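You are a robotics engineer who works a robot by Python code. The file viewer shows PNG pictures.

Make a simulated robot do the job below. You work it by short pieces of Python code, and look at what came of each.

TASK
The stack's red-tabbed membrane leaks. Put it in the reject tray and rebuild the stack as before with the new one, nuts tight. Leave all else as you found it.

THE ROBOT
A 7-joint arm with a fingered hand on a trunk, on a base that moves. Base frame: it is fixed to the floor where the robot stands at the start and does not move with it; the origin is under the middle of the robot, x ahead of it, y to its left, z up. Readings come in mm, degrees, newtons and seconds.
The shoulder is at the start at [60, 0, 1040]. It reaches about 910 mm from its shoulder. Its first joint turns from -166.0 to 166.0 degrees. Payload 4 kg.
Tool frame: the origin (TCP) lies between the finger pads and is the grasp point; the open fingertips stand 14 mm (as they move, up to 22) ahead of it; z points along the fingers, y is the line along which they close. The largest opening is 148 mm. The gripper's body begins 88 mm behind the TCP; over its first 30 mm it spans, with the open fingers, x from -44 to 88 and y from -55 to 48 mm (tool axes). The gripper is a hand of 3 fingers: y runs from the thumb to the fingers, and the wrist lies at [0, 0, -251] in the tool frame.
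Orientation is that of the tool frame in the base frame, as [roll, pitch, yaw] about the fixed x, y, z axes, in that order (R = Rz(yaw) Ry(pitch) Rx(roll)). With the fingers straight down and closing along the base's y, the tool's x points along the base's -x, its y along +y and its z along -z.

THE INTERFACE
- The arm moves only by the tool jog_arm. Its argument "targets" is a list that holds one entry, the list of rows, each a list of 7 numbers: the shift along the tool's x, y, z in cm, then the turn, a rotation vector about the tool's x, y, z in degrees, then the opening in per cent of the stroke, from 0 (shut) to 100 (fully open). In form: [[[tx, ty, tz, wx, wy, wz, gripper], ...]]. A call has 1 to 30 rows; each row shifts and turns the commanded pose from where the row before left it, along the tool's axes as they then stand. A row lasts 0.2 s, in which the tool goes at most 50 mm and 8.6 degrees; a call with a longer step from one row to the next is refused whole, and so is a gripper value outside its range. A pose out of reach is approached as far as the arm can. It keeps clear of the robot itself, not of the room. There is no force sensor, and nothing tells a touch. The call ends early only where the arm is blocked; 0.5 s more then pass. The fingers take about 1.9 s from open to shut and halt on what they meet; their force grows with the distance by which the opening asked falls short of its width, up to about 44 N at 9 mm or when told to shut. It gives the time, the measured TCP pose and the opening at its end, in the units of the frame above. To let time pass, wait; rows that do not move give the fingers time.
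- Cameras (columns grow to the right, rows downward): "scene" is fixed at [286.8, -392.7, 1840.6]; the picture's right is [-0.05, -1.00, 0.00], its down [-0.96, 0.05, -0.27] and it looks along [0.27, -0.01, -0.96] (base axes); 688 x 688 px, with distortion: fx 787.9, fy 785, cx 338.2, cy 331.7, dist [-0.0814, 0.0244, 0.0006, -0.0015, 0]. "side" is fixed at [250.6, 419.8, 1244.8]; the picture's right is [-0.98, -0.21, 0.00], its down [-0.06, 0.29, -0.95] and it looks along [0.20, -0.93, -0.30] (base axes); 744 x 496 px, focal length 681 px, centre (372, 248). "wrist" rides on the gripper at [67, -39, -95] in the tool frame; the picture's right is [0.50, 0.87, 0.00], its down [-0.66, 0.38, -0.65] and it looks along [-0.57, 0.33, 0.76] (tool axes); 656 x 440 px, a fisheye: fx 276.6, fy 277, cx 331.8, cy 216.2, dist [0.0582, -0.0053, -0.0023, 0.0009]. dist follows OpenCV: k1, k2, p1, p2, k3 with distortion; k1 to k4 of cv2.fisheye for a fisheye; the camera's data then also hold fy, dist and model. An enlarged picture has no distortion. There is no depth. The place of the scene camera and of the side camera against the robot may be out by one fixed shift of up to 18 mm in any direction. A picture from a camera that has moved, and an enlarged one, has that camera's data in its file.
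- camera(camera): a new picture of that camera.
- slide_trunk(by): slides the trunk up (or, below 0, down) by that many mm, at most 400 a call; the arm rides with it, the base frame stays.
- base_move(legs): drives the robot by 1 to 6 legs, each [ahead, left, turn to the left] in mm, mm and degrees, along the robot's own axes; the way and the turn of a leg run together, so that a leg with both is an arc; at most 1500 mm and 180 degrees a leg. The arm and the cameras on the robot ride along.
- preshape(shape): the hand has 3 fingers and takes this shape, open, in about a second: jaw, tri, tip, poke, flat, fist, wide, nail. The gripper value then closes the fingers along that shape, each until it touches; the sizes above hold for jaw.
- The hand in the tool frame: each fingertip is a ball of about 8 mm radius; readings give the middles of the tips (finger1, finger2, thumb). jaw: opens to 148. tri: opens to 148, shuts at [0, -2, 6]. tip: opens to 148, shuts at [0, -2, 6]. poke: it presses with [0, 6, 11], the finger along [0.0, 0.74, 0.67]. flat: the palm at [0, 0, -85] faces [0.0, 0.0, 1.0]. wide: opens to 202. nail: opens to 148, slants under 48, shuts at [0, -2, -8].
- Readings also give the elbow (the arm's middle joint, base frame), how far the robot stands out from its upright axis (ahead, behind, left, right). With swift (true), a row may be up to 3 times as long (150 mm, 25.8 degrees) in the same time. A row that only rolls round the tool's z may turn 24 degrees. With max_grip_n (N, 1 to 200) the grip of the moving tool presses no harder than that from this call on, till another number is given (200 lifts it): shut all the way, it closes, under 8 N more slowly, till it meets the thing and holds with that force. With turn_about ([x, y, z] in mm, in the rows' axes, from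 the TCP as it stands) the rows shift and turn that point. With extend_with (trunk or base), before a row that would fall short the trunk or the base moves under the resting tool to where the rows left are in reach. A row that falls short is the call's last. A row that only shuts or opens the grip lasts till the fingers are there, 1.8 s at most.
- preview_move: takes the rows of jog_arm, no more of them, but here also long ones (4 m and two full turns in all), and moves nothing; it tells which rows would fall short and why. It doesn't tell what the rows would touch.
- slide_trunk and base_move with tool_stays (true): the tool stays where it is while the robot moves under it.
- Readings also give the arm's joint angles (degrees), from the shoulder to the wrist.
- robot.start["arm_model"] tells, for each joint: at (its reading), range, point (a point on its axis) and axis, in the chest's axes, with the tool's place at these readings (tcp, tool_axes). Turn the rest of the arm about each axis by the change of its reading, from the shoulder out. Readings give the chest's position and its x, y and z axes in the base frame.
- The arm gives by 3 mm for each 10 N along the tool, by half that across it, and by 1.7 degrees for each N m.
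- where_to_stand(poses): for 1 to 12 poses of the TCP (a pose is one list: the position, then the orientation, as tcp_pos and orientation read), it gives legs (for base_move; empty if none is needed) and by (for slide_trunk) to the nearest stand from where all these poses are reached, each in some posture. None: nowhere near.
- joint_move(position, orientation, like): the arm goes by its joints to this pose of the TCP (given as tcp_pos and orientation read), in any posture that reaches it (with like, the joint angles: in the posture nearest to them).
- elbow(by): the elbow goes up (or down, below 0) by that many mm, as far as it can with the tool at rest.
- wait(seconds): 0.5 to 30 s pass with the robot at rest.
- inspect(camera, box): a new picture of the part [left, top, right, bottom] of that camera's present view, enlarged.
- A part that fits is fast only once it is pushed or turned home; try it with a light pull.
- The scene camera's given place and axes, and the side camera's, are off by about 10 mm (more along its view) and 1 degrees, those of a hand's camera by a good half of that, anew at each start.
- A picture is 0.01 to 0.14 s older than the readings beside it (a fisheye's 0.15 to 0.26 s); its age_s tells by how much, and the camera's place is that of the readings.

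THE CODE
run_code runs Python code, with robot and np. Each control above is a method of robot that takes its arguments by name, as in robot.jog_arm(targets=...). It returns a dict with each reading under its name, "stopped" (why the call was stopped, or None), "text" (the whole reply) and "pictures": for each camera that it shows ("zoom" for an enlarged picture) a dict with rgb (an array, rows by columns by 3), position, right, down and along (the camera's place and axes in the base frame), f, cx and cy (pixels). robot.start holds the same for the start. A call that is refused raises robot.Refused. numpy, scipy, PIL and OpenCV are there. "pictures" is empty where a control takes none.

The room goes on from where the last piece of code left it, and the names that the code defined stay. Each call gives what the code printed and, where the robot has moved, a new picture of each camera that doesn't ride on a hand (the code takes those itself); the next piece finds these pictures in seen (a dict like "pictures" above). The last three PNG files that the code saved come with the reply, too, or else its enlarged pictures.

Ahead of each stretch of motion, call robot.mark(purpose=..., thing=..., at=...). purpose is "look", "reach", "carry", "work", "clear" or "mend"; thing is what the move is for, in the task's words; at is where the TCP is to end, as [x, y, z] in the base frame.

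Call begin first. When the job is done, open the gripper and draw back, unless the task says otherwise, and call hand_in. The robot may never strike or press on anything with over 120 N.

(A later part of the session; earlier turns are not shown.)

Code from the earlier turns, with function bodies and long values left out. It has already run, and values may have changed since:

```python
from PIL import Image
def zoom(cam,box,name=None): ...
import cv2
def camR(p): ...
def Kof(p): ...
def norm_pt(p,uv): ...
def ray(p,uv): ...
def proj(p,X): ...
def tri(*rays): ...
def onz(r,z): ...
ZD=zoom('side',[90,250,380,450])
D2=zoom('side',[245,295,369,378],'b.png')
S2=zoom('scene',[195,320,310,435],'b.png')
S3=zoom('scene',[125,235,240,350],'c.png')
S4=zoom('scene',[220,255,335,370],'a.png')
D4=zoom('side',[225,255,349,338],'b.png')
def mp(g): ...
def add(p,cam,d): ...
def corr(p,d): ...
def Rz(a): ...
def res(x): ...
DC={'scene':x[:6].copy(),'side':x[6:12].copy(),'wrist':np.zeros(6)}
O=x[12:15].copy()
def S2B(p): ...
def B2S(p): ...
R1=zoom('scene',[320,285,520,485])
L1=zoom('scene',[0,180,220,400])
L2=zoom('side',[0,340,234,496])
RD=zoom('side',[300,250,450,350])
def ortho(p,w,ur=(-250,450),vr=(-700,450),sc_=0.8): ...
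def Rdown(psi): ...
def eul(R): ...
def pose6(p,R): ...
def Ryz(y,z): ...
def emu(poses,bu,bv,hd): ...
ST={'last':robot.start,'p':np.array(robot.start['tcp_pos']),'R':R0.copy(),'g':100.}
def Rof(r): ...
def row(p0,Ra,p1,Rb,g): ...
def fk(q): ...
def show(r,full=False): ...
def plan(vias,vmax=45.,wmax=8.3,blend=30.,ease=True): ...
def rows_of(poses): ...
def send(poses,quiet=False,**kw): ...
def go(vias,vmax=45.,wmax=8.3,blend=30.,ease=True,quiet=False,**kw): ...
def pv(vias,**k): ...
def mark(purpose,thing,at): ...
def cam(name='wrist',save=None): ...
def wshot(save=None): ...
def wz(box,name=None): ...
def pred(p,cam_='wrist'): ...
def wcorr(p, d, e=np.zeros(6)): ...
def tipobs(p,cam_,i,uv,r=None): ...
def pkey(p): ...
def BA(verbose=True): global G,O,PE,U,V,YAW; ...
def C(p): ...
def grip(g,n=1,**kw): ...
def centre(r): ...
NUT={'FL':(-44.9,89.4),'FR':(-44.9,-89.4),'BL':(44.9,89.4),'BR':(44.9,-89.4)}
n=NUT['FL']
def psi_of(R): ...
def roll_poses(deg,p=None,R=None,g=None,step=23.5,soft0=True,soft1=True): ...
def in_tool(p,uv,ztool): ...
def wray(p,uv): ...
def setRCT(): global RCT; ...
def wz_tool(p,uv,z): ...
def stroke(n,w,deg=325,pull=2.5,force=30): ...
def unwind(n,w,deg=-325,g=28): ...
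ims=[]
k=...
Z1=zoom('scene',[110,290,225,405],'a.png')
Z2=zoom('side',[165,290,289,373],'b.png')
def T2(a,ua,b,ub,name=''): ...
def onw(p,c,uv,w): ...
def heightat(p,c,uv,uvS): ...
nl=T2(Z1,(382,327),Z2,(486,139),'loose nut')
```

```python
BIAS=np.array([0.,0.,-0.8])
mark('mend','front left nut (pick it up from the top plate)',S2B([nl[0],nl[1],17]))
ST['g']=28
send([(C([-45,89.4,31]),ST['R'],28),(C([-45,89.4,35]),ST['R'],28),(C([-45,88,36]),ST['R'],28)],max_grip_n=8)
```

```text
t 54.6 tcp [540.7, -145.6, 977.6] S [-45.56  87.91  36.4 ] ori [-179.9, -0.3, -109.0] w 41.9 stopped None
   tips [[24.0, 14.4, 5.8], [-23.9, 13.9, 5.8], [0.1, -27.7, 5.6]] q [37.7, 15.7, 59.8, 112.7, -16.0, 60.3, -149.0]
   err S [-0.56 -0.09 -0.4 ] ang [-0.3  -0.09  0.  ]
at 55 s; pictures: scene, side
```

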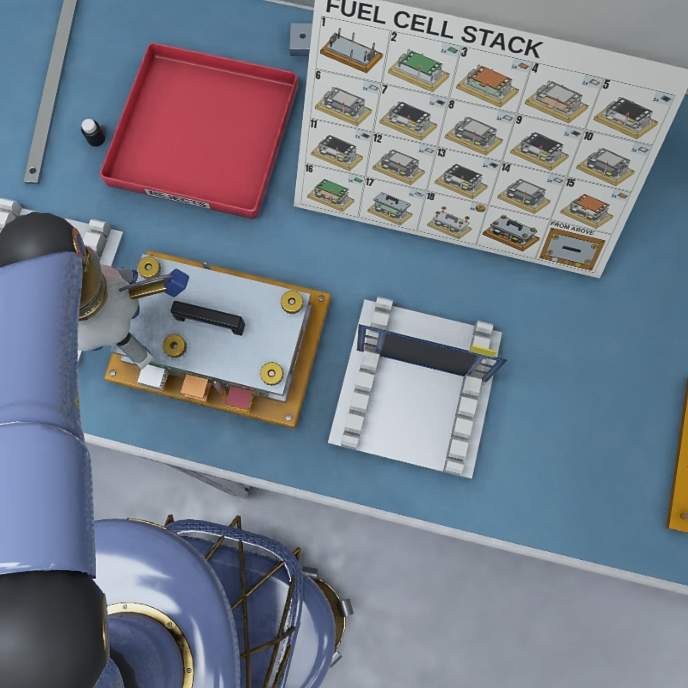

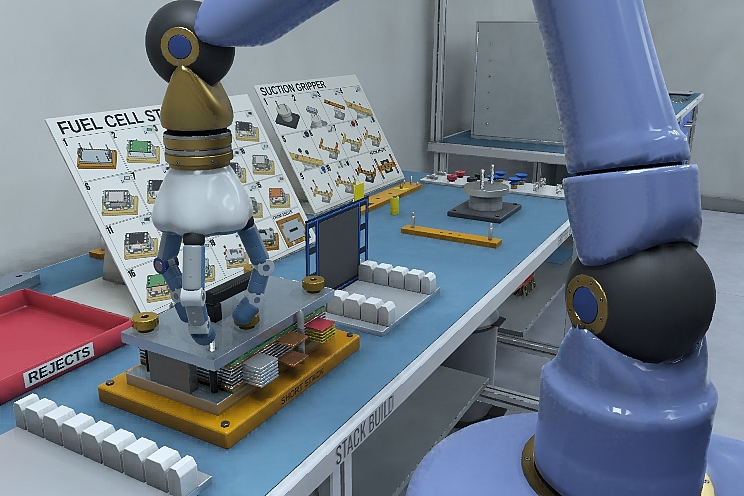

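```python
go([(C([-46,72,40]),Rdown(30),None),(C([nl[0],nl[1],38]),Rdown(1),None),(C([nl[0],nl[1],17]),None,None)],vmax=16,blend=8)
r=grip(0,max_grip_n=8); print(centre(r))
wz([270,160,380,270],'a.png')
zoom('side',[180,270,304,353],'b.png')
```

```text
t 57.6 tcp [527.1, -202.6, 959.0] S [-41.76  29.43  17.8 ] ori [179.9, 0.2, -178.7] w 41.8 stopped None
   tips [[24.0, 14.4, 5.8], [-25.3, 13.8, 6.4], [0.7, -29.1, 6.5]] q [34.0, 12.6, 44.1, 115.8, -10.6, 55.3, -93.1]
   err S [-1.2  -0.79 -0.  ] ang [ 0.16 -0.16  0.3 ]
t 59.0 tcp [527.5, -202.4, 959.0] S [-41.43  29.74  17.8 ] ori [-180.0, 0.2, -178.7] w 23.0 stopped None
   tips [[14.2, 8.1, 6.0], [-16.3, 9.2, 5.5], [0.0, -20.3, 4.9]] q [33.9, 12.7, 44.1, 115.8, -10.6, 55.4, -93.0]
   err S [-0.88 -0.48 -0.  ] ang [ 0.06 -0.19  0.3 ]
(array([ 1.94, -1.29,  0.  ]), np.float64(18.519242025354025), array([6. , 5.5, 4.9]))
at 59 s; pictures: scene, side, a.png, b.png
```

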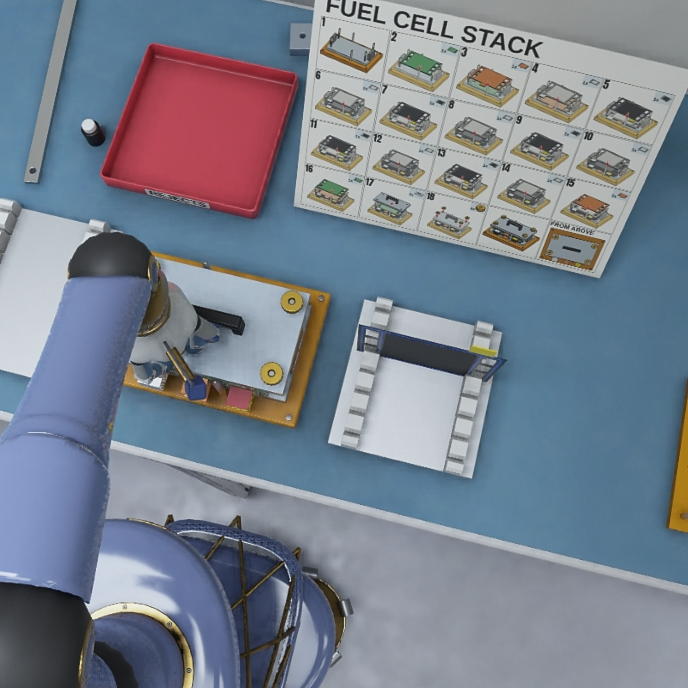

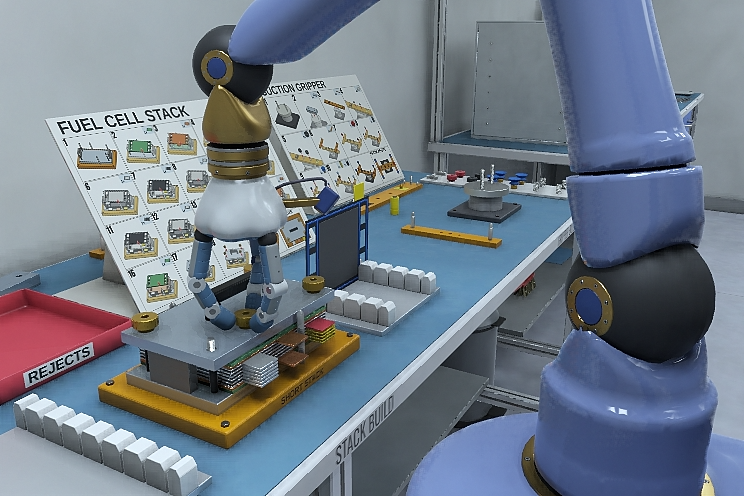

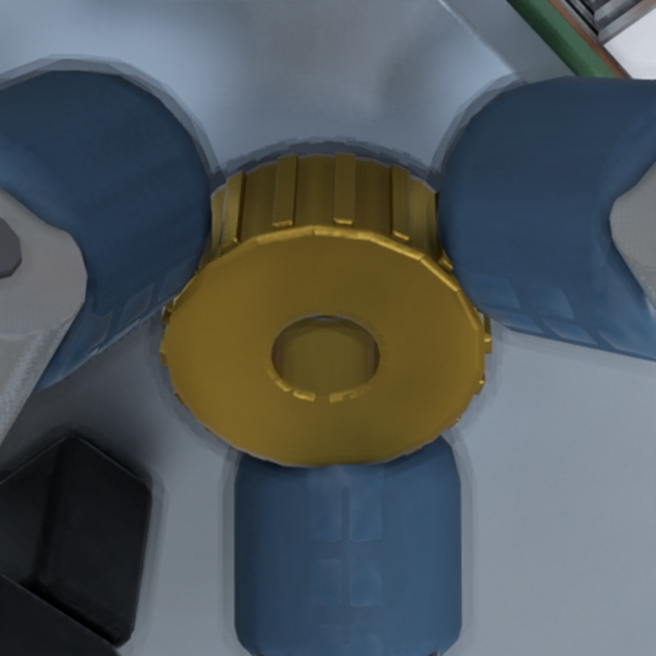

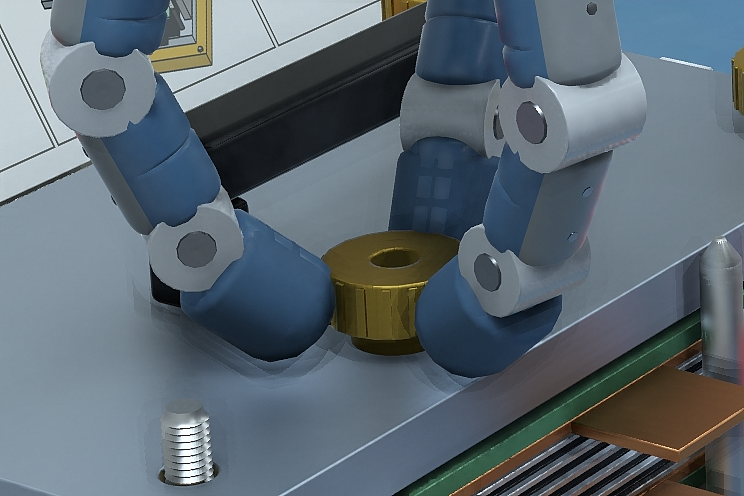

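```python
T2(R1,(27,547),RD,(411,431),'rackR FL bottom');T2(R1,(26,541),RD,(408,405),'rackR FL top');T2(R1,(521,663),RD,(694,186),'rackR FR top')
print(heightat(RD,'side',(411,431),(-97,-168)),heightat(RD,'side',(694,208),(-97,-352)))
T2(L1,(223,645),L2,(674,434),'rackL FR top'); print(heightat(L2,'side',(675,458),(-109,168)))
T2(S2,(598,646),D2,(686,318),'base FR bottom')
print('lower plate',heightat(L2,'side',(693,204),(-64,106.3)),heightat(L2,'side',(695,240),(-64,106.3)))
```

```text
rackR FL bottom [ 415.47 -374.77  861.13] S [ -97.69 -167.99  -80.07] [0.36 0.36]
rackR FL top [ 416.5  -374.6   868.58] S [ -96.75 -167.52  -72.63] [0.16 0.16]
rackR FR top [ 363.34 -549.61  868.07] S [ -95.97 -350.43  -73.14] [0.26 0.26]
[ -97.21 -168.11  -80.17] [ -96.02 -351.58  -80.77]
rackL FR top [503.75 -51.43 866.82] S [-108.63  167.    -74.38] [0.2 0.2]
[-109.27  167.74  -81.57]
base FR bottom [ 437.7  -335.19  861.67] S [ -88.1  -123.62  -79.53] [0.18 0.18]
lower plate [-64.11 106.19 -46.97] [-63.96 106.34 -59.49]
at 59 s; pictures: none, as the robot has not moved
```

```python
TW=-80.5
SPOT={'FL':(150,-62),'BR':(150,-122),'FR':(150,-182),'BL':(150,-242)}
s_=SPOT['FL']
mark('carry','front left nut (to the bench)',S2B([*s_,TW+17]))
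v=[(C([nl[0],nl[1],72]),Rdown(-10),None),(C([60,-20,72]),Rdown(-100),None),(C([*s_,40]),Rdown(-167),None),(C([*s_,TW+24]),None,None)]
print(pv(v))
go(v,vmax=35,blend=30)
wz([270,160,380,270],'a.png')
zoom('scene',[250,190,400,340],'b.png')
```

```text
every row is in reach
fingertips at the last pose, as now bent (base frame): [[700.0, -351.0, 879.0], [670.0, -359.0, 879.0], [679.0, -327.0, 880.0]]
t 64.5 tcp [683.8, -344.8, 886.0] S [149.89 -60.26 -55.2 ] ori [179.8, -0.2, 13.1] w 22.0 stopped None
   tips [[14.5, 7.3, 5.9], [-17.0, 10.2, 6.2], [-0.2, -19.1, 6.0]] q [11.9, 45.4, 10.8, 72.0, -8.7, 63.0, 59.5]
   err S [-0.11  1.74  0.5 ] ang [-0.07 -0.27  0.1 ]
at 65 s; pictures: scene, side, a.png, b.png
```

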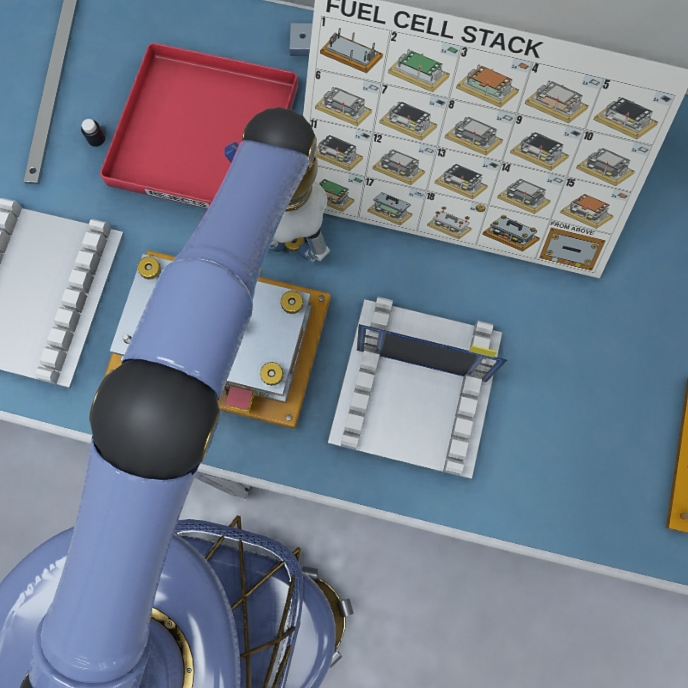

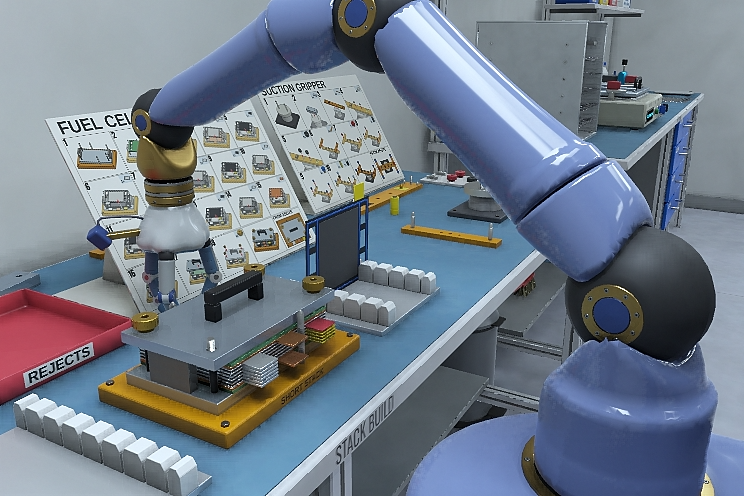

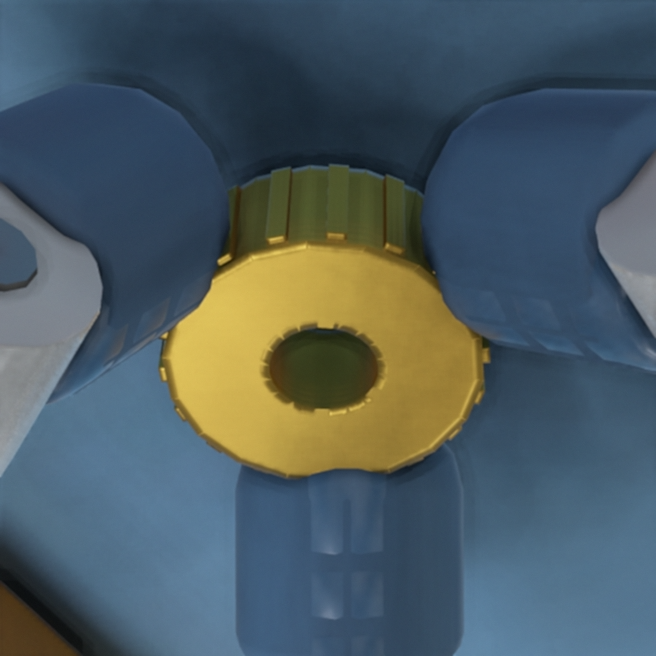

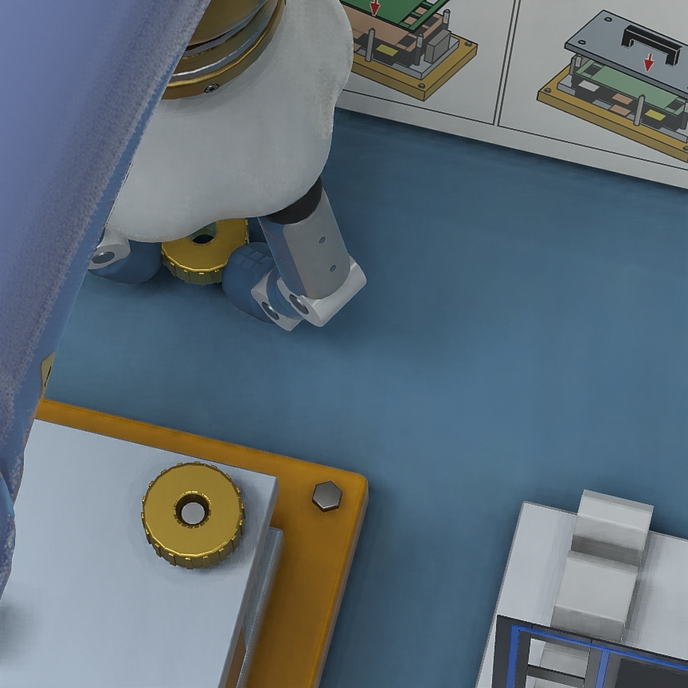

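```python
go([(C([*s_,TW+15.5]),None,None)],vmax=5)
mark('clear','front left nut',S2B([*s_,40]))
grip(28)
n=NUT['BR']
go([(C([*s_,TW+45]),None,None)],vmax=20,quiet=True) if False else None
mark('reach','back right nut',S2B([*n,17]))
v=[(C([*s_,-20]),Rdown(-167),None),(C([130,-70,52]),Rdown(-200),None),(C([*n,52]),Rdown(-274),None),(C([*n,36]),Rdown(-277),None)]
go(v,vmax=35,blend=20)
H1=wz([270,130,380,240],'a.png')
print(proj(wcorr(H1,DC['wrist']),S2B([*n,15.26])))
```

```text
t 65.5 tcp [683.4, -346.0, 877.1] S [149.87 -61.53 -64.1 ] ori [179.9, 0.2, 13.0] w 22.2 stopped None
   tips [[14.5, 7.3, 5.9], [-16.1, 10.3, 4.6], [0.5, -18.4, 4.5]] q [11.6, 46.2, 10.6, 72.3, -8.8, 62.5, 59.7]
   err S [-0.13  0.47  0.1 ] ang [-0.19  0.12  0.  ]
t 66.8 tcp [683.5, -346.0, 877.3] S [149.96 -61.5  -63.9 ] ori [179.9, 0.2, 13.0] w 40.6 stopped None
   tips [[24.9, 14.0, 6.0], [-23.8, 14.1, 6.2], [-0.1, -27.5, 5.8]] q [11.6, 46.2, 10.6, 72.3, -8.8, 62.5, 59.7]
   err S [-0.04  0.5   0.3 ] ang [-0.19  0.12  0.  ]
t 70.8 tcp [574.6, -341.4, 977.4] S [ 44.54 -89.2   36.2 ] ori [-179.9, -0.2, -97.0] w 40.9 stopped None
   tips [[24.9, 14.0, 6.0], [-25.0, 14.1, 5.9], [-0.1, -27.5, 5.8]] q [1.8, 22.5, -10.9, 94.0, 4.5, 63.9, 155.9]
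   err S [-0.36  0.2  -0.6 ] ang [-0.18 -0.13  0.  ]
[[343.14 375.73]]
at 71 s; pictures: scene, side, a.png
```

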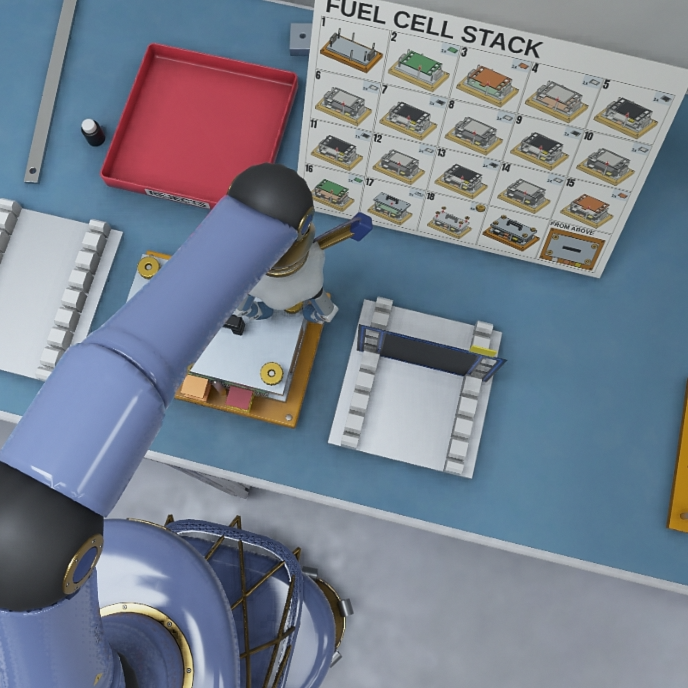

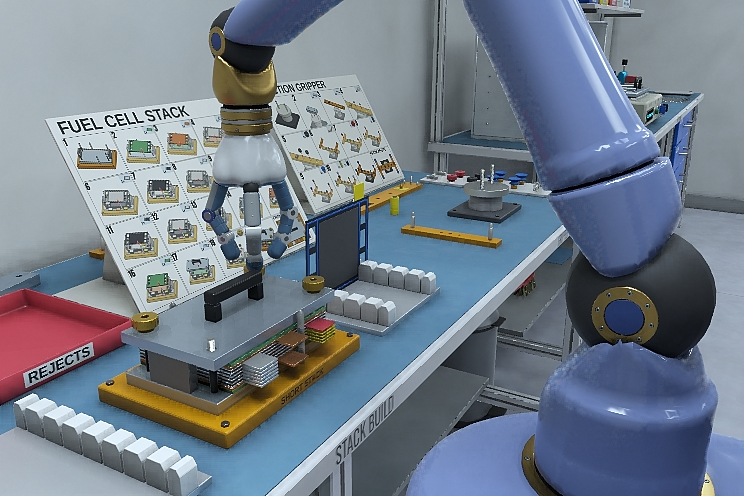

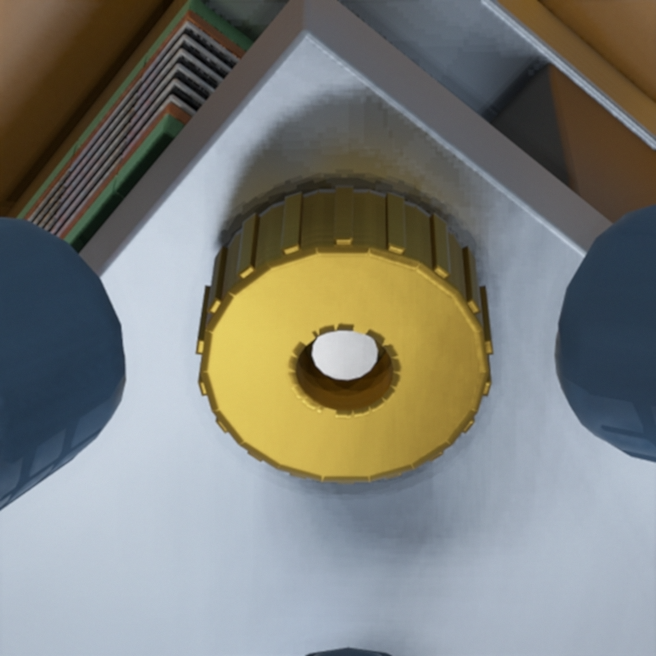

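```python
def stroke(n,w,deg=325,force=12,quiet=False):
    ps=[(ST['p'],ST['R'],0)]
    ps+=roll_poses(deg,p=ST['p'],R=ST['R'],g=0)
    r=send(ps,max_grip_n=force,quiet=quiet); return r
go([(C([*n,17.5]),Rdown(-282),None)],vmax=12,quiet=True)
mark('work','back right nut (unscrew)',S2B([*n,17]))
r=stroke(n,17.5,force=30); print(centre(r))
unwind(n,18.8)
H2=wz([270,160,380,270],'a.png'); a=zoom('side',[225,240,287,290])
r=stroke(n,18.8,force=12); print(centre(r))
H3=wz([270,160,380,270],'b.png')
unwind(n,20.1)
H4=wz([270,160,380,270],'c.png'); b_=zoom('side',[225,240,287,290])
Image.fromarray(np.hstack([H2['rgb'],H4['rgb']])).save('a.png');Image.fromarray(np.hstack([a['rgb'],b_['rgb']])).save('c.png')
```

```text
t 76.0 tcp [577.1, -339.9, 958.8] S [ 46.49 -87.03  17.6 ] ori [-179.7, 0.0, -136.8] w 19.8 stopped None
   tips [[16.8, 7.8, 5.6], [-11.7, 8.1, 5.3], [0.1, -17.6, 4.8]] q [47.9, 32.7, 52.7, 95.3, -28.2, 66.0, -138.3]
   err S [ 1.59  2.37 -0.7 ] ang [-0.15 -0.26  0.2 ]
(array([-0.38, -2.61,  0.01]), np.float64(16.806777277345727), array([5.6, 5.3, 4.8]))
t 84.1 tcp [577.1, -340.2, 961.3] S [ 46.58 -87.32  20.1 ] ori [-179.8, 0.0, -136.7] w 20.7 stopped None
   tips [[17.6, 10.3, 5.5], [-13.4, 7.3, 4.6], [-0.8, -16.6, 5.3]] q [48.0, 32.6, 52.8, 95.0, -28.1, 66.3, -138.6]
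   err S [1.68 2.08 0.5 ] ang [-0.1  -0.17  0.3 ]
(array([-1.96, -2.21, -0.  ]), np.float64(17.60902128033708), array([5.5, 4.6, 5.3]))
at 88 s; pictures: scene, side, b.png, a.png, c.png
```

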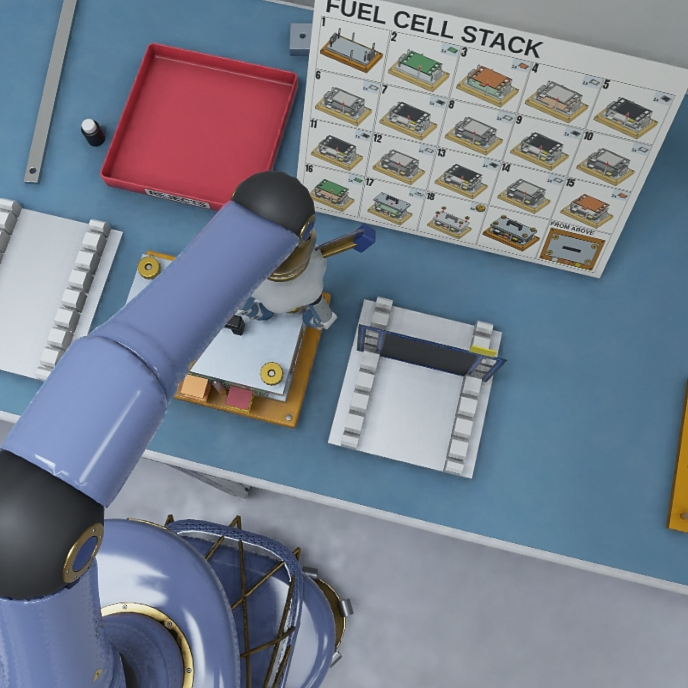

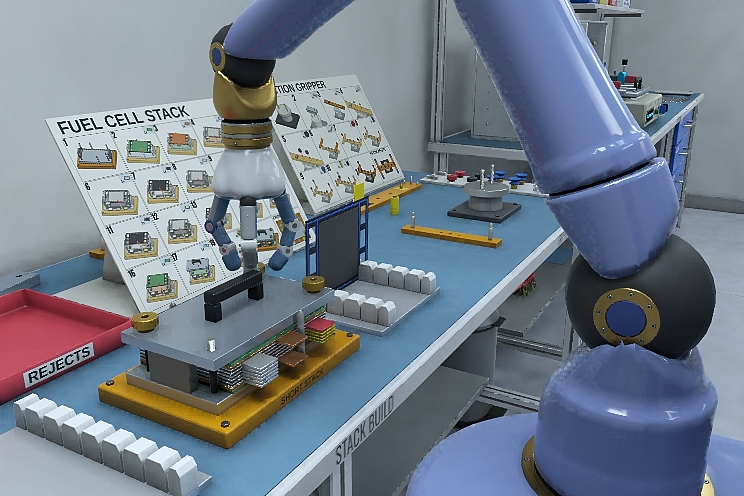

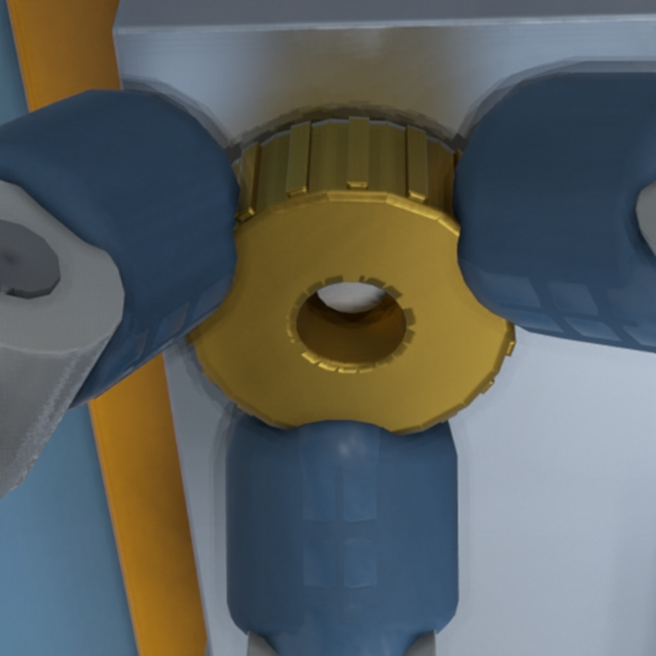

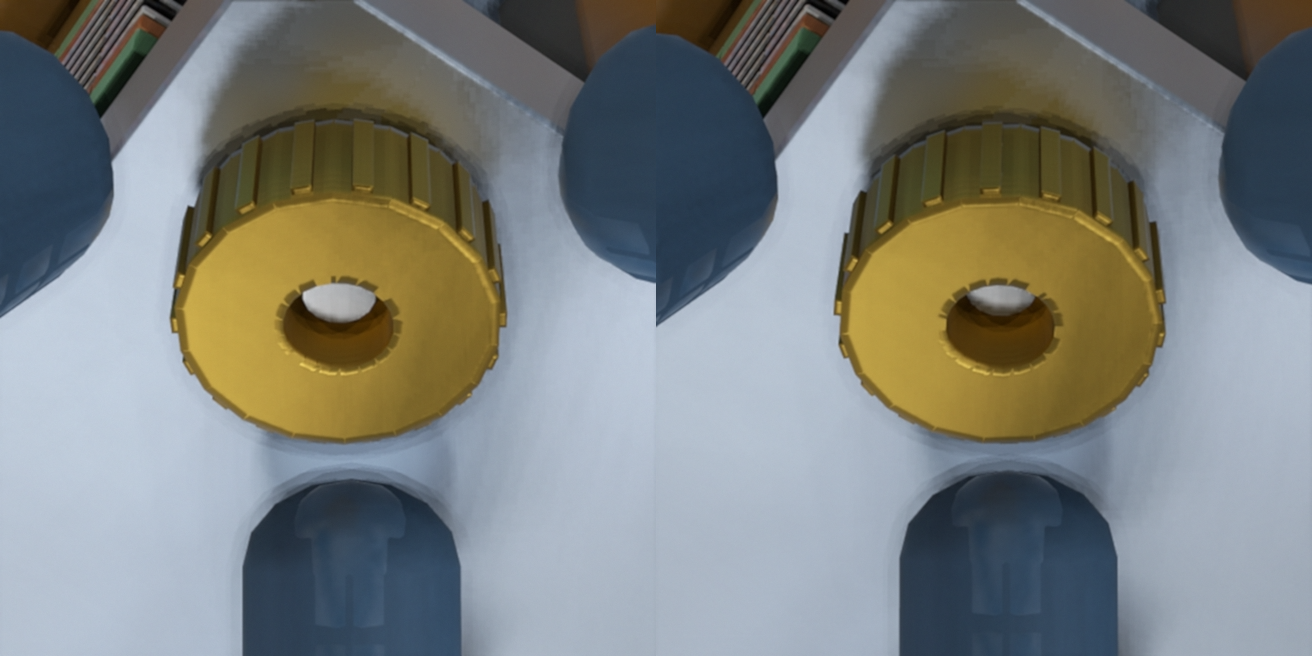

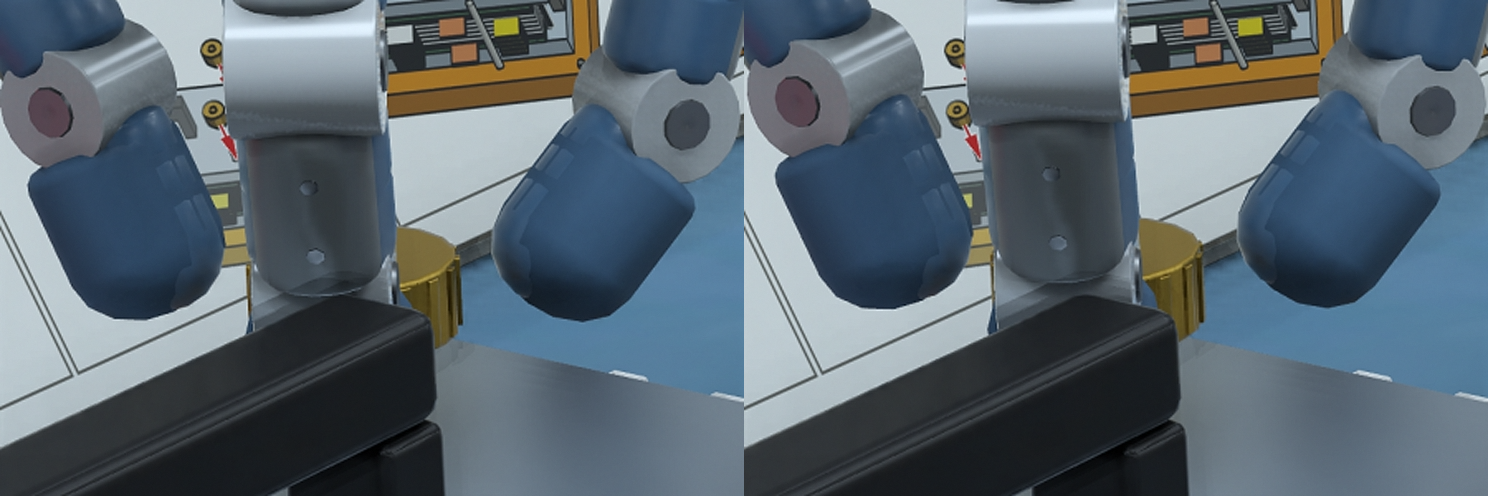

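```python
r=stroke(n,20.1,force=12,quiet=True)
n2=(n[0]-0.8,n[1]-1.1)
unwind(n2,21.0)
r=stroke(n2,21.0,force=12,quiet=True)
unwind(n2,22.3)
H2=wz([270,160,380,270])
r=stroke(n2,22.3,force=8); print(centre(r))
H3=wz([270,160,380,270])
go([(C([n[0]-1.6,n[1]-2.2,27.5]),None,None)],vmax=4)
print(centre(ST['last']))
H4=wz([270,160,380,270])
Image.fromarray(np.hstack([H2['rgb'],H3['rgb'],H4['rgb']])).resize((1476,492)).save('a.png')
zoom('side',[225,240,287,290],'b.png')
```

```text
t 109.0 tcp [573.8, -342.2, 963.6] S [ 44.01 -90.2   22.4 ] ori [-179.8, -0.2, -136.9] w 18.7 stopped None
   tips [[16.1, 8.3, 5.8], [-13.2, 9.3, 5.9], [-0.4, -19.5, 7.0]] q [48.2, 32.2, 52.8, 95.0, -27.8, 66.8, -138.6]
   err S [-0.09  0.3  -0.7 ] ang [-0.27 -0.07  0.1 ]
(array([ 0.84, -1.74,  0.01]), np.float64(17.971369848086894), array([5.8, 5.9, 7. ]))
t 110.0 tcp [573.3, -342.7, 969.0] S [ 43.68 -90.83  27.8 ] ori [-179.9, -0.2, -137.1] w 20.3 stopped None
   tips [[14.9, 7.7, 5.2], [-14.7, 8.0, 5.9], [0.1, -19.3, 6.8]] q [48.5, 31.8, 53.0, 94.6, -27.4, 67.4, -139.0]
   err S [ 0.38  0.77 -0.5 ] ang [-0.22  0.01 -0.1 ]
(array([ 1.46, -0.85,  0.  ]), np.float64(17.60956567172702), array([5.2, 5.9, 6.8]))
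at 110 s; pictures: scene, side, a.png, b.png
```

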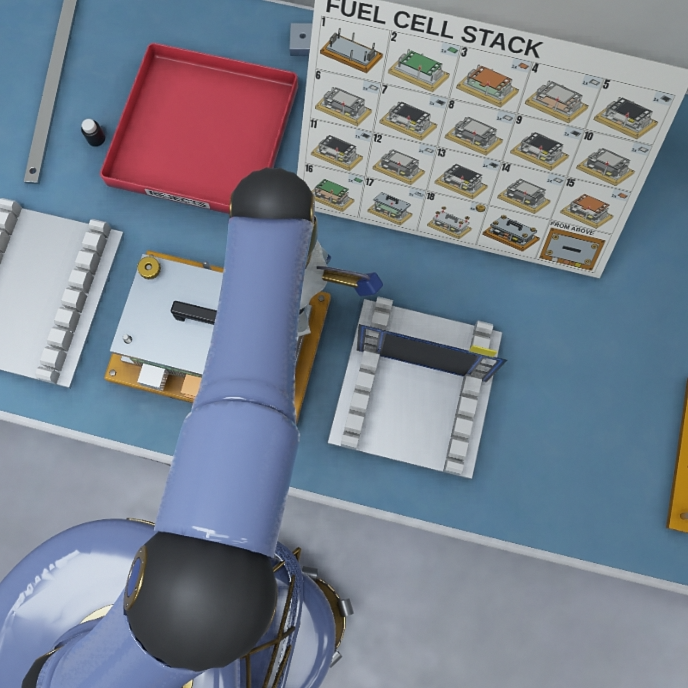

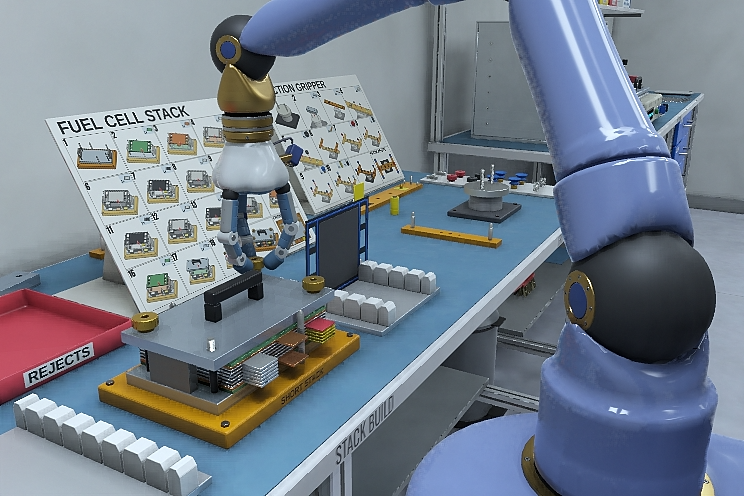

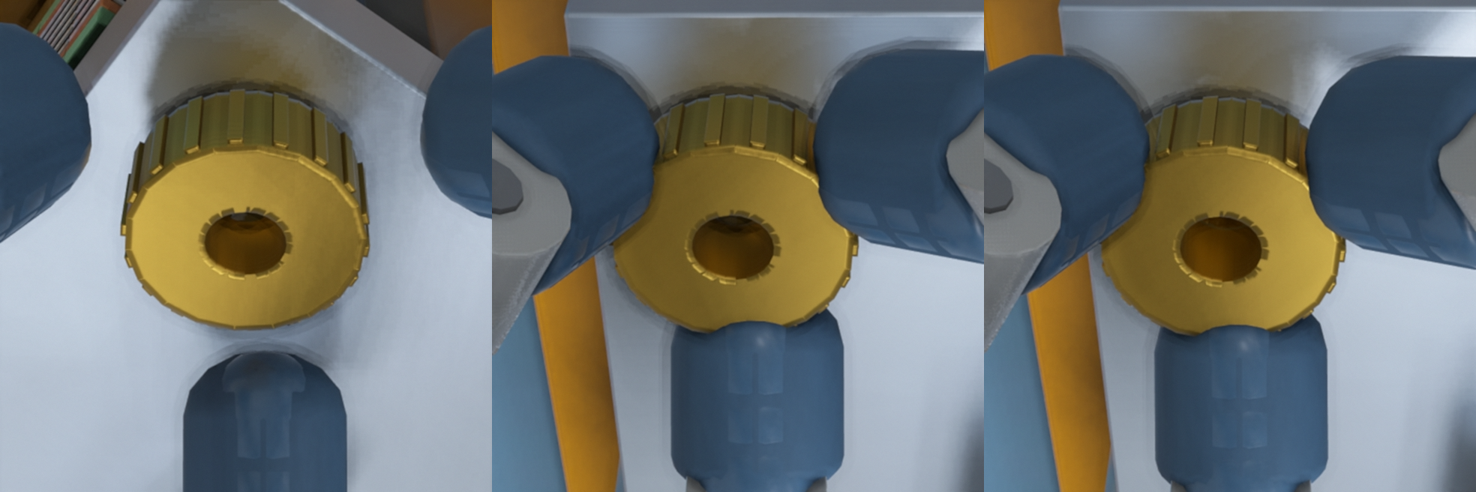

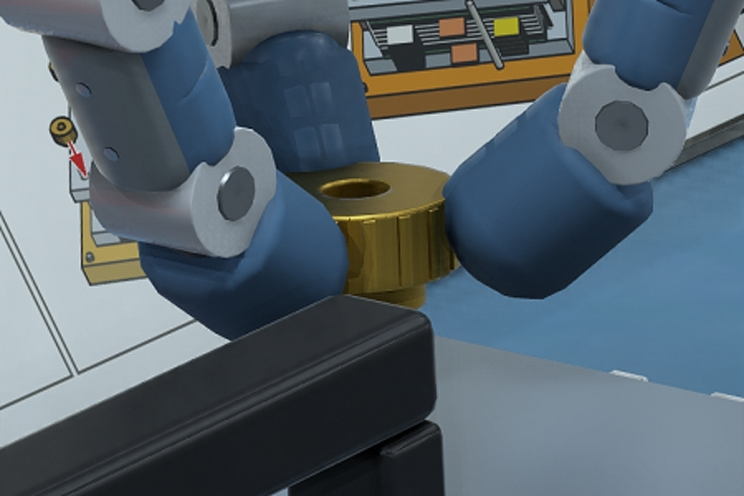

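```python
p=zoom('side',[225,240,287,290]); top=heightat(p,'side',(355,187),NUT['BR']); print(top)
off=27.6-top[2]; print(off)
def park(name,n,off,nxt,psi0,psi_next):
    s_=SPOT[name]
    mark('carry',NAMES[name]+' (to the bench)',S2B([*s_,TW+17]))
    mid=((n[0]+s_[0])/2,(n[1]+s_[1])/2); hi=72 if name!='BR' else 50
    v=[(C([*n,hi]),Rdown(psi0-10),None),(C([*mid,hi]),Rdown((psi0-177)/2),None),(C([*s_,35]),Rdown(-167),None),(C([*s_,TW+30]),None,None)]
    ps=plan(v,vmax=35,blend=25)
    ps+=[(C([*s_,TW+15.2+off+d]),ps[-1][1],0) for d in (7,3,0.5,-0.7,-0.7)]
    send(ps)
    a=wz([270,160,380,270])
    mark('clear',NAMES[name],S2B([*s_,40]))
    grip(28,quiet=True)
    b=wz([270,160,380,270])
    Image.fromarray(np.hstack([a['rgb'],b['rgb']])).resize((984,492)).save('a.png')
    if nxt:
        m=NUT[nxt]; hi=66
        mark('reach',NAMES[nxt],S2B([*m,17]))
        v=[(C([*s_,-20]),Rdown(-167),None),(C([s_[0]-15,s_[1]+5,hi]),Rdown(-200),None),(C([*m,hi]),Rdown(psi_next+3),None),(C([*m,36]),Rdown(psi_next),None)]
        go(v,vmax=35,blend=20)
        H1=wz([270,130,380,240],'b.png')
        print(proj(wcorr(H1,DC['wrist']),S2B([*m,15.26])))
        return H1
NAMES={'FL':'front left nut','FR':'front right nut','BL':'back left nut','BR':'back right nut'}
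H1=park('BR',(n[0]-1.6,n[1]-2.2),off,'FR',43,-283)
```

```text
[ 44.33 -89.88  25.68]
1.9241046065078358
t 116.5 tcp [666.2, -402.9, 888.6] S [ 150.2  -120.97  -52.6 ] ori [179.6, 0.0, 13.1] w 20.2 stopped None
   tips [[15.4, 8.2, 5.9], [-14.4, 8.2, 6.1], [0.1, -19.3, 6.8]] q [14.1, 46.5, 4.8, 69.0, -4.2, 64.4, 50.6]
   err S [ 0.2   1.03 -2.9 ] ang [-0.35 -0.2   0.1 ]
t 117.5 tcp [666.6, -403.4, 878.1] S [ 150.73 -121.33  -63.1 ] ori [179.5, 0.0, 13.1] w 20.3 stopped None
   tips [[15.4, 8.2, 5.9], [-14.8, 8.1, 5.4], [0.1, -19.3, 6.8]] q [14.2, 47.3, 4.7, 69.8, -4.1, 62.8, 50.5]
   err S [0.73 0.67 0.17] ang [-0.43 -0.25  0.1 ]
t 122.9 tcp [488.9, -315.0, 976.6] S [-45.13 -89.23  35.4 ] ori [180.0, -0.3, -103.1] w 38.8 stopped None
   tips [[24.2, 13.3, 5.5], [-25.4, 14.3, 6.4], [0.5, -29.1, 7.3]] q [-1.2, 8.9, -15.0, 113.0, 2.5, 58.5, 160.8]
   err S [-0.23  0.17 -1.4 ] ang [-0.3  -0.02 -0.1 ]
[[355.42 393.85]]
at 123 s; pictures: scene, side, a.png, b.png
```

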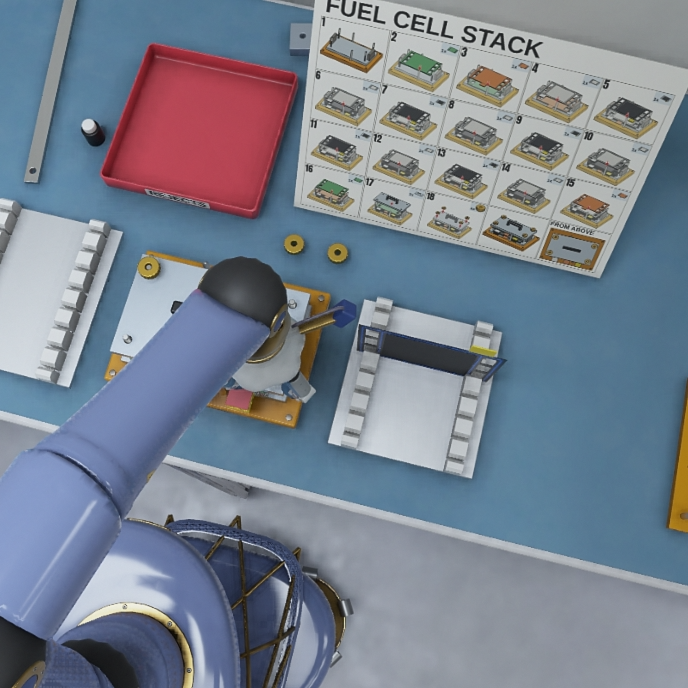

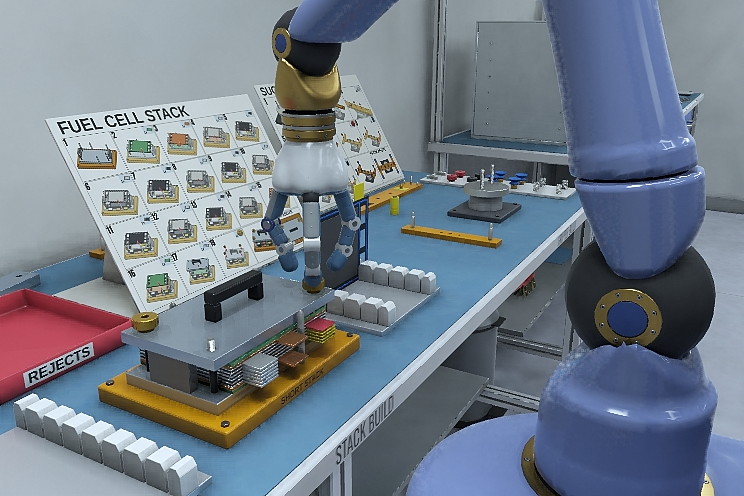

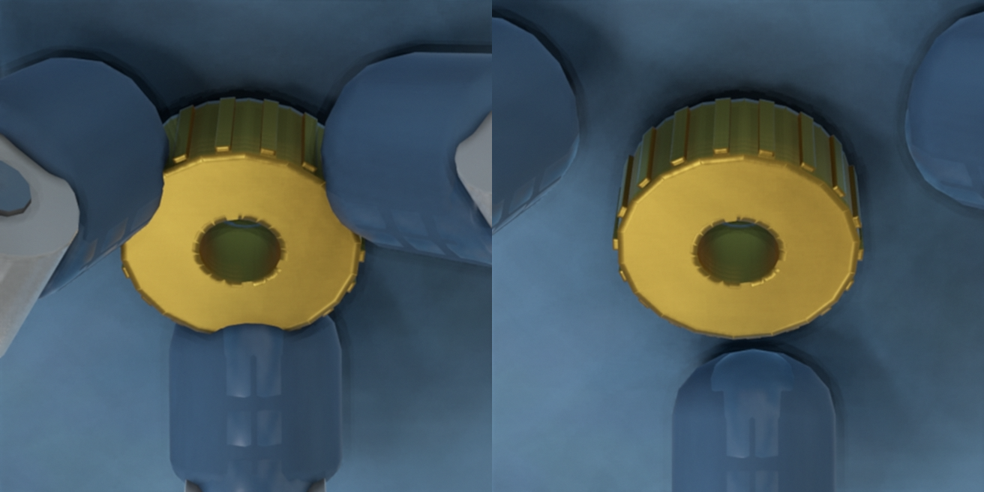

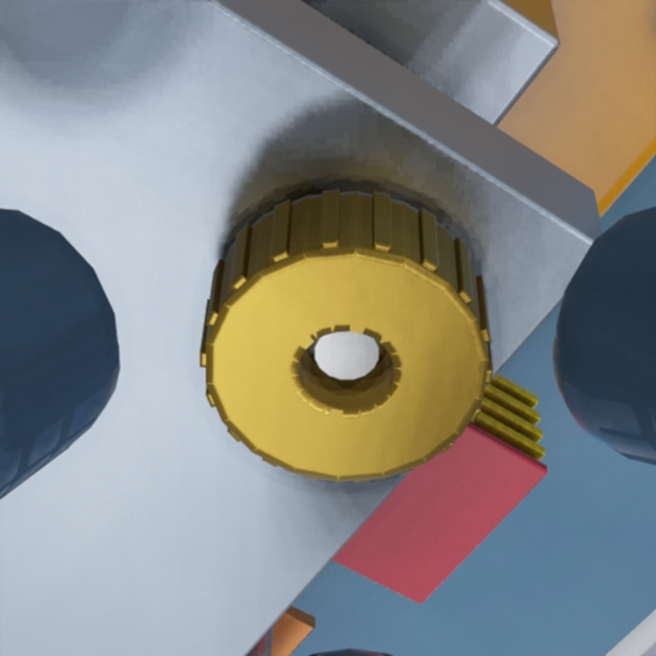

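```python
def unscrew(name,psi0):
    n=NUT[name]
    go([(C([*n,17.5]),Rdown(psi0),None)],vmax=12,quiet=True)
    mark('work',NAMES[name]+' (unscrew)',S2B([*n,17]))
    r=stroke(n,17.5,force=30); c0=centre(r)[0]; print(c0)
    n2=(n[0]+0.4*c0[0],n[1]+0.4*c0[1]); ims=[]
    for k,w in enumerate((18.5,19.7,21.0,22.3)):
        unwind(n2,w)
        if k in (0,3): ims.append(wz([270,160,380,270])['rgb'])
        r=stroke(n2,w,force=12 if k<3 else 8,quiet=k<3); c=centre(r)[0]; print(c)
    n3=(n2[0]+0.5*c[0],n2[1]+0.5*c[1])
    go([(C([*n3,27.5]),None,None)],vmax=4)
    ims.append(wz([270,160,380,270])['rgb'])
    Image.fromarray(np.hstack(ims)).resize((1476,492)).save('a.png')
    return n3
n3=unscrew('FR',-284)
p=zoom('side',[283,255,345,305],'b.png')
```

```text
t 128.2 tcp [493.1, -315.8, 959.8] S [-40.88 -88.76  18.6 ] ori [-179.7, -0.4, -138.4] w 18.4 stopped None
   tips [[17.4, 7.5, 5.8], [-12.9, 7.8, 5.1], [-0.7, -15.9, 5.8]] q [28.1, 10.6, 17.5, 114.5, -4.3, 55.3, -157.2]
   err S [4.02 0.64 0.3 ] ang [-0.5  -0.05  0.6 ]
[-1.62 -1.57  0.01]
[ 0.   -0.44  0.  ]
[0.99 0.39 0.  ]
[ 0.06 -0.41 -0.  ]
t 161.0 tcp [487.7, -315.1, 963.5] S [-46.25 -89.68  22.3 ] ori [179.9, 0.0, -138.8] w 21.4 stopped None
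   tips [[15.7, 9.0, 4.3], [-14.4, 8.7, 4.8], [-0.2, -18.4, 6.3]] q [31.8, 10.2, 21.1, 114.4, -4.3, 56.1, -157.0]
   err S [-0.7   0.34 -0.8 ] ang [0.05 0.09 0.2 ]
[ 0.15 -0.97 -0.  ]
t 161.8 tcp [487.9, -314.6, 968.8] S [-46.2  -89.15  27.6 ] ori [-179.9, 0.1, -139.1] w 22.1 stopped None
   tips [[15.0, 10.0, 4.9], [-14.4, 8.7, 4.8], [-0.2, -18.4, 6.3]] q [32.0, 9.7, 21.0, 114.1, -4.0, 56.9, -157.2]
   err S [-0.73  1.36 -0.7 ] ang [ 0.03 -0.14 -0.1 ]
at 162 s; pictures: scene, side, a.png, b.png
```

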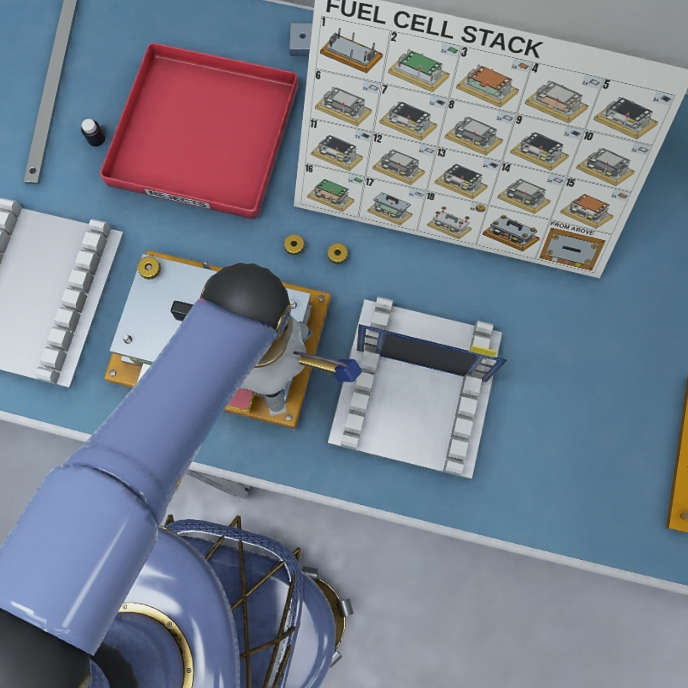

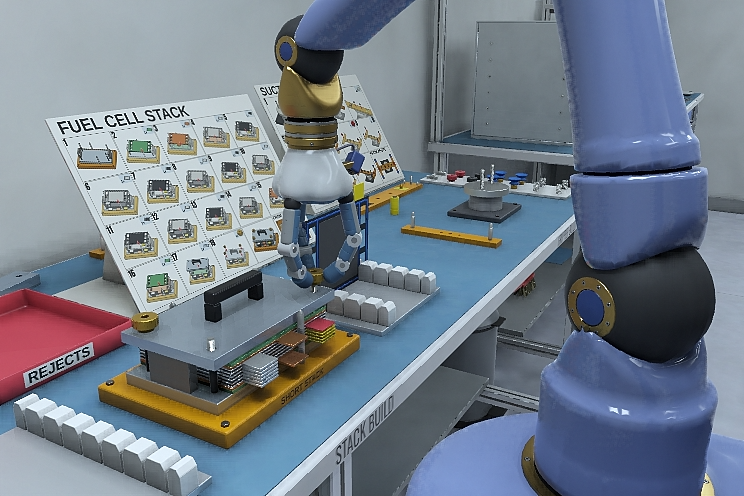

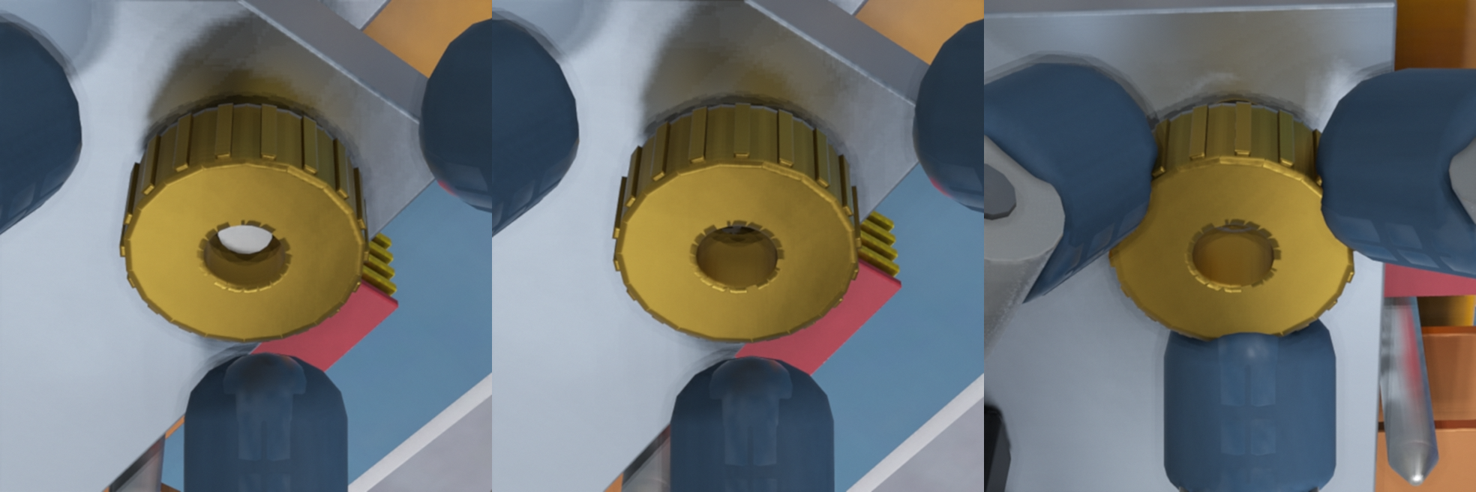

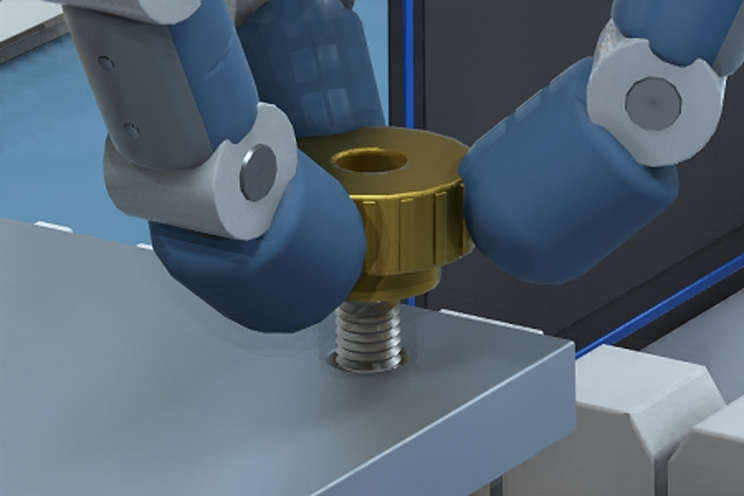

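```python
top=heightat(p,'side',(370,160),NUT['FR']); off=27.6-top[2]; print(top,off)
def park(name,n,off,nxt,psi0,psi_next,mid=None,hi=80):
    s_=SPOT[name]
    mark('carry',NAMES[name]+' (to the bench)',S2B([*s_,TW+17]))
    mid=mid or ((n[0]+s_[0])/2,(n[1]+s_[1])/2)
    v=[(C([*n,hi]),Rdown(psi0-25),None),(C([*mid,hi]),Rdown((psi0-177)/2),None),(C([*s_,hi-20]),Rdown(-145),None),(C([*s_,-10]),Rdown(-167),None),(C([*s_,TW+28]),None,None)]
    ps=plan(v,vmax=40,wmax=14,blend=25)
    ps+=[(C([*s_,TW+15.2+off+d]),ps[-1][1],0) for d in (6,2,-0.7,-0.7)]
    print(len(ps)); send(ps,swift=True)
    a=wz([270,160,380,270])
    mark('clear',NAMES[name],S2B([*s_,40]))
    grip(28,quiet=True)
    b=wz([270,160,380,270])
    Image.fromarray(np.hstack([a['rgb'],b['rgb']])).resize((984,492)).save('a.png')
    if nxt:
        m=NUT[nxt]; hi=70
        mark('reach',NAMES[nxt],S2B([*m,17]))
        v=[(C([*s_,-20]),Rdown(-167),None),(C([s_[0]-10,s_[1]+15,hi]),Rdown(-190),None),(C([*m,hi]),Rdown(psi_next+3),None),(C([*m,36]),Rdown(psi_next),None)]
        go(v,vmax=42,blend=25)
        H1=wz([270,130,380,240],'b.png')
        return H1
H1=park('FR',n3,off,'BL',41,-255,mid=(70,-115))
```

```text
[-45.38 -89.73  25.61] 1.985910487719348
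22
t 166.4 tcp [647.5, -460.7, 878.2] S [ 149.37 -181.71  -63.  ] ori [179.7, 0.1, 13.1] w 22.0 stopped None
   tips [[15.0, 10.0, 4.9], [-15.3, 9.1, 5.5], [0.2, -19.1, 5.2]] q [11.0, 50.6, -11.7, 64.0, 9.7, 66.1, 37.2]
   err S [-0.63  0.29  0.21] ang [-0.31 -0.06  0.1 ]
t 171.2 tcp [627.2, -169.9, 978.0] S [44.26 90.18 36.8 ] ori [179.9, 0.1, -75.2] w 41.3 stopped None
   tips [[24.6, 14.3, 5.9], [-25.0, 14.6, 6.1], [-0.3, -28.9, 5.8]] q [-32.2, 24.7, -27.1, 93.1, 12.0, 65.3, 150.0]
   err S [-0.64  0.78 -0.  ] ang [ 0.03  0.14 -0.2 ]
at 171 s; pictures: scene, side, a.png, b.png
```

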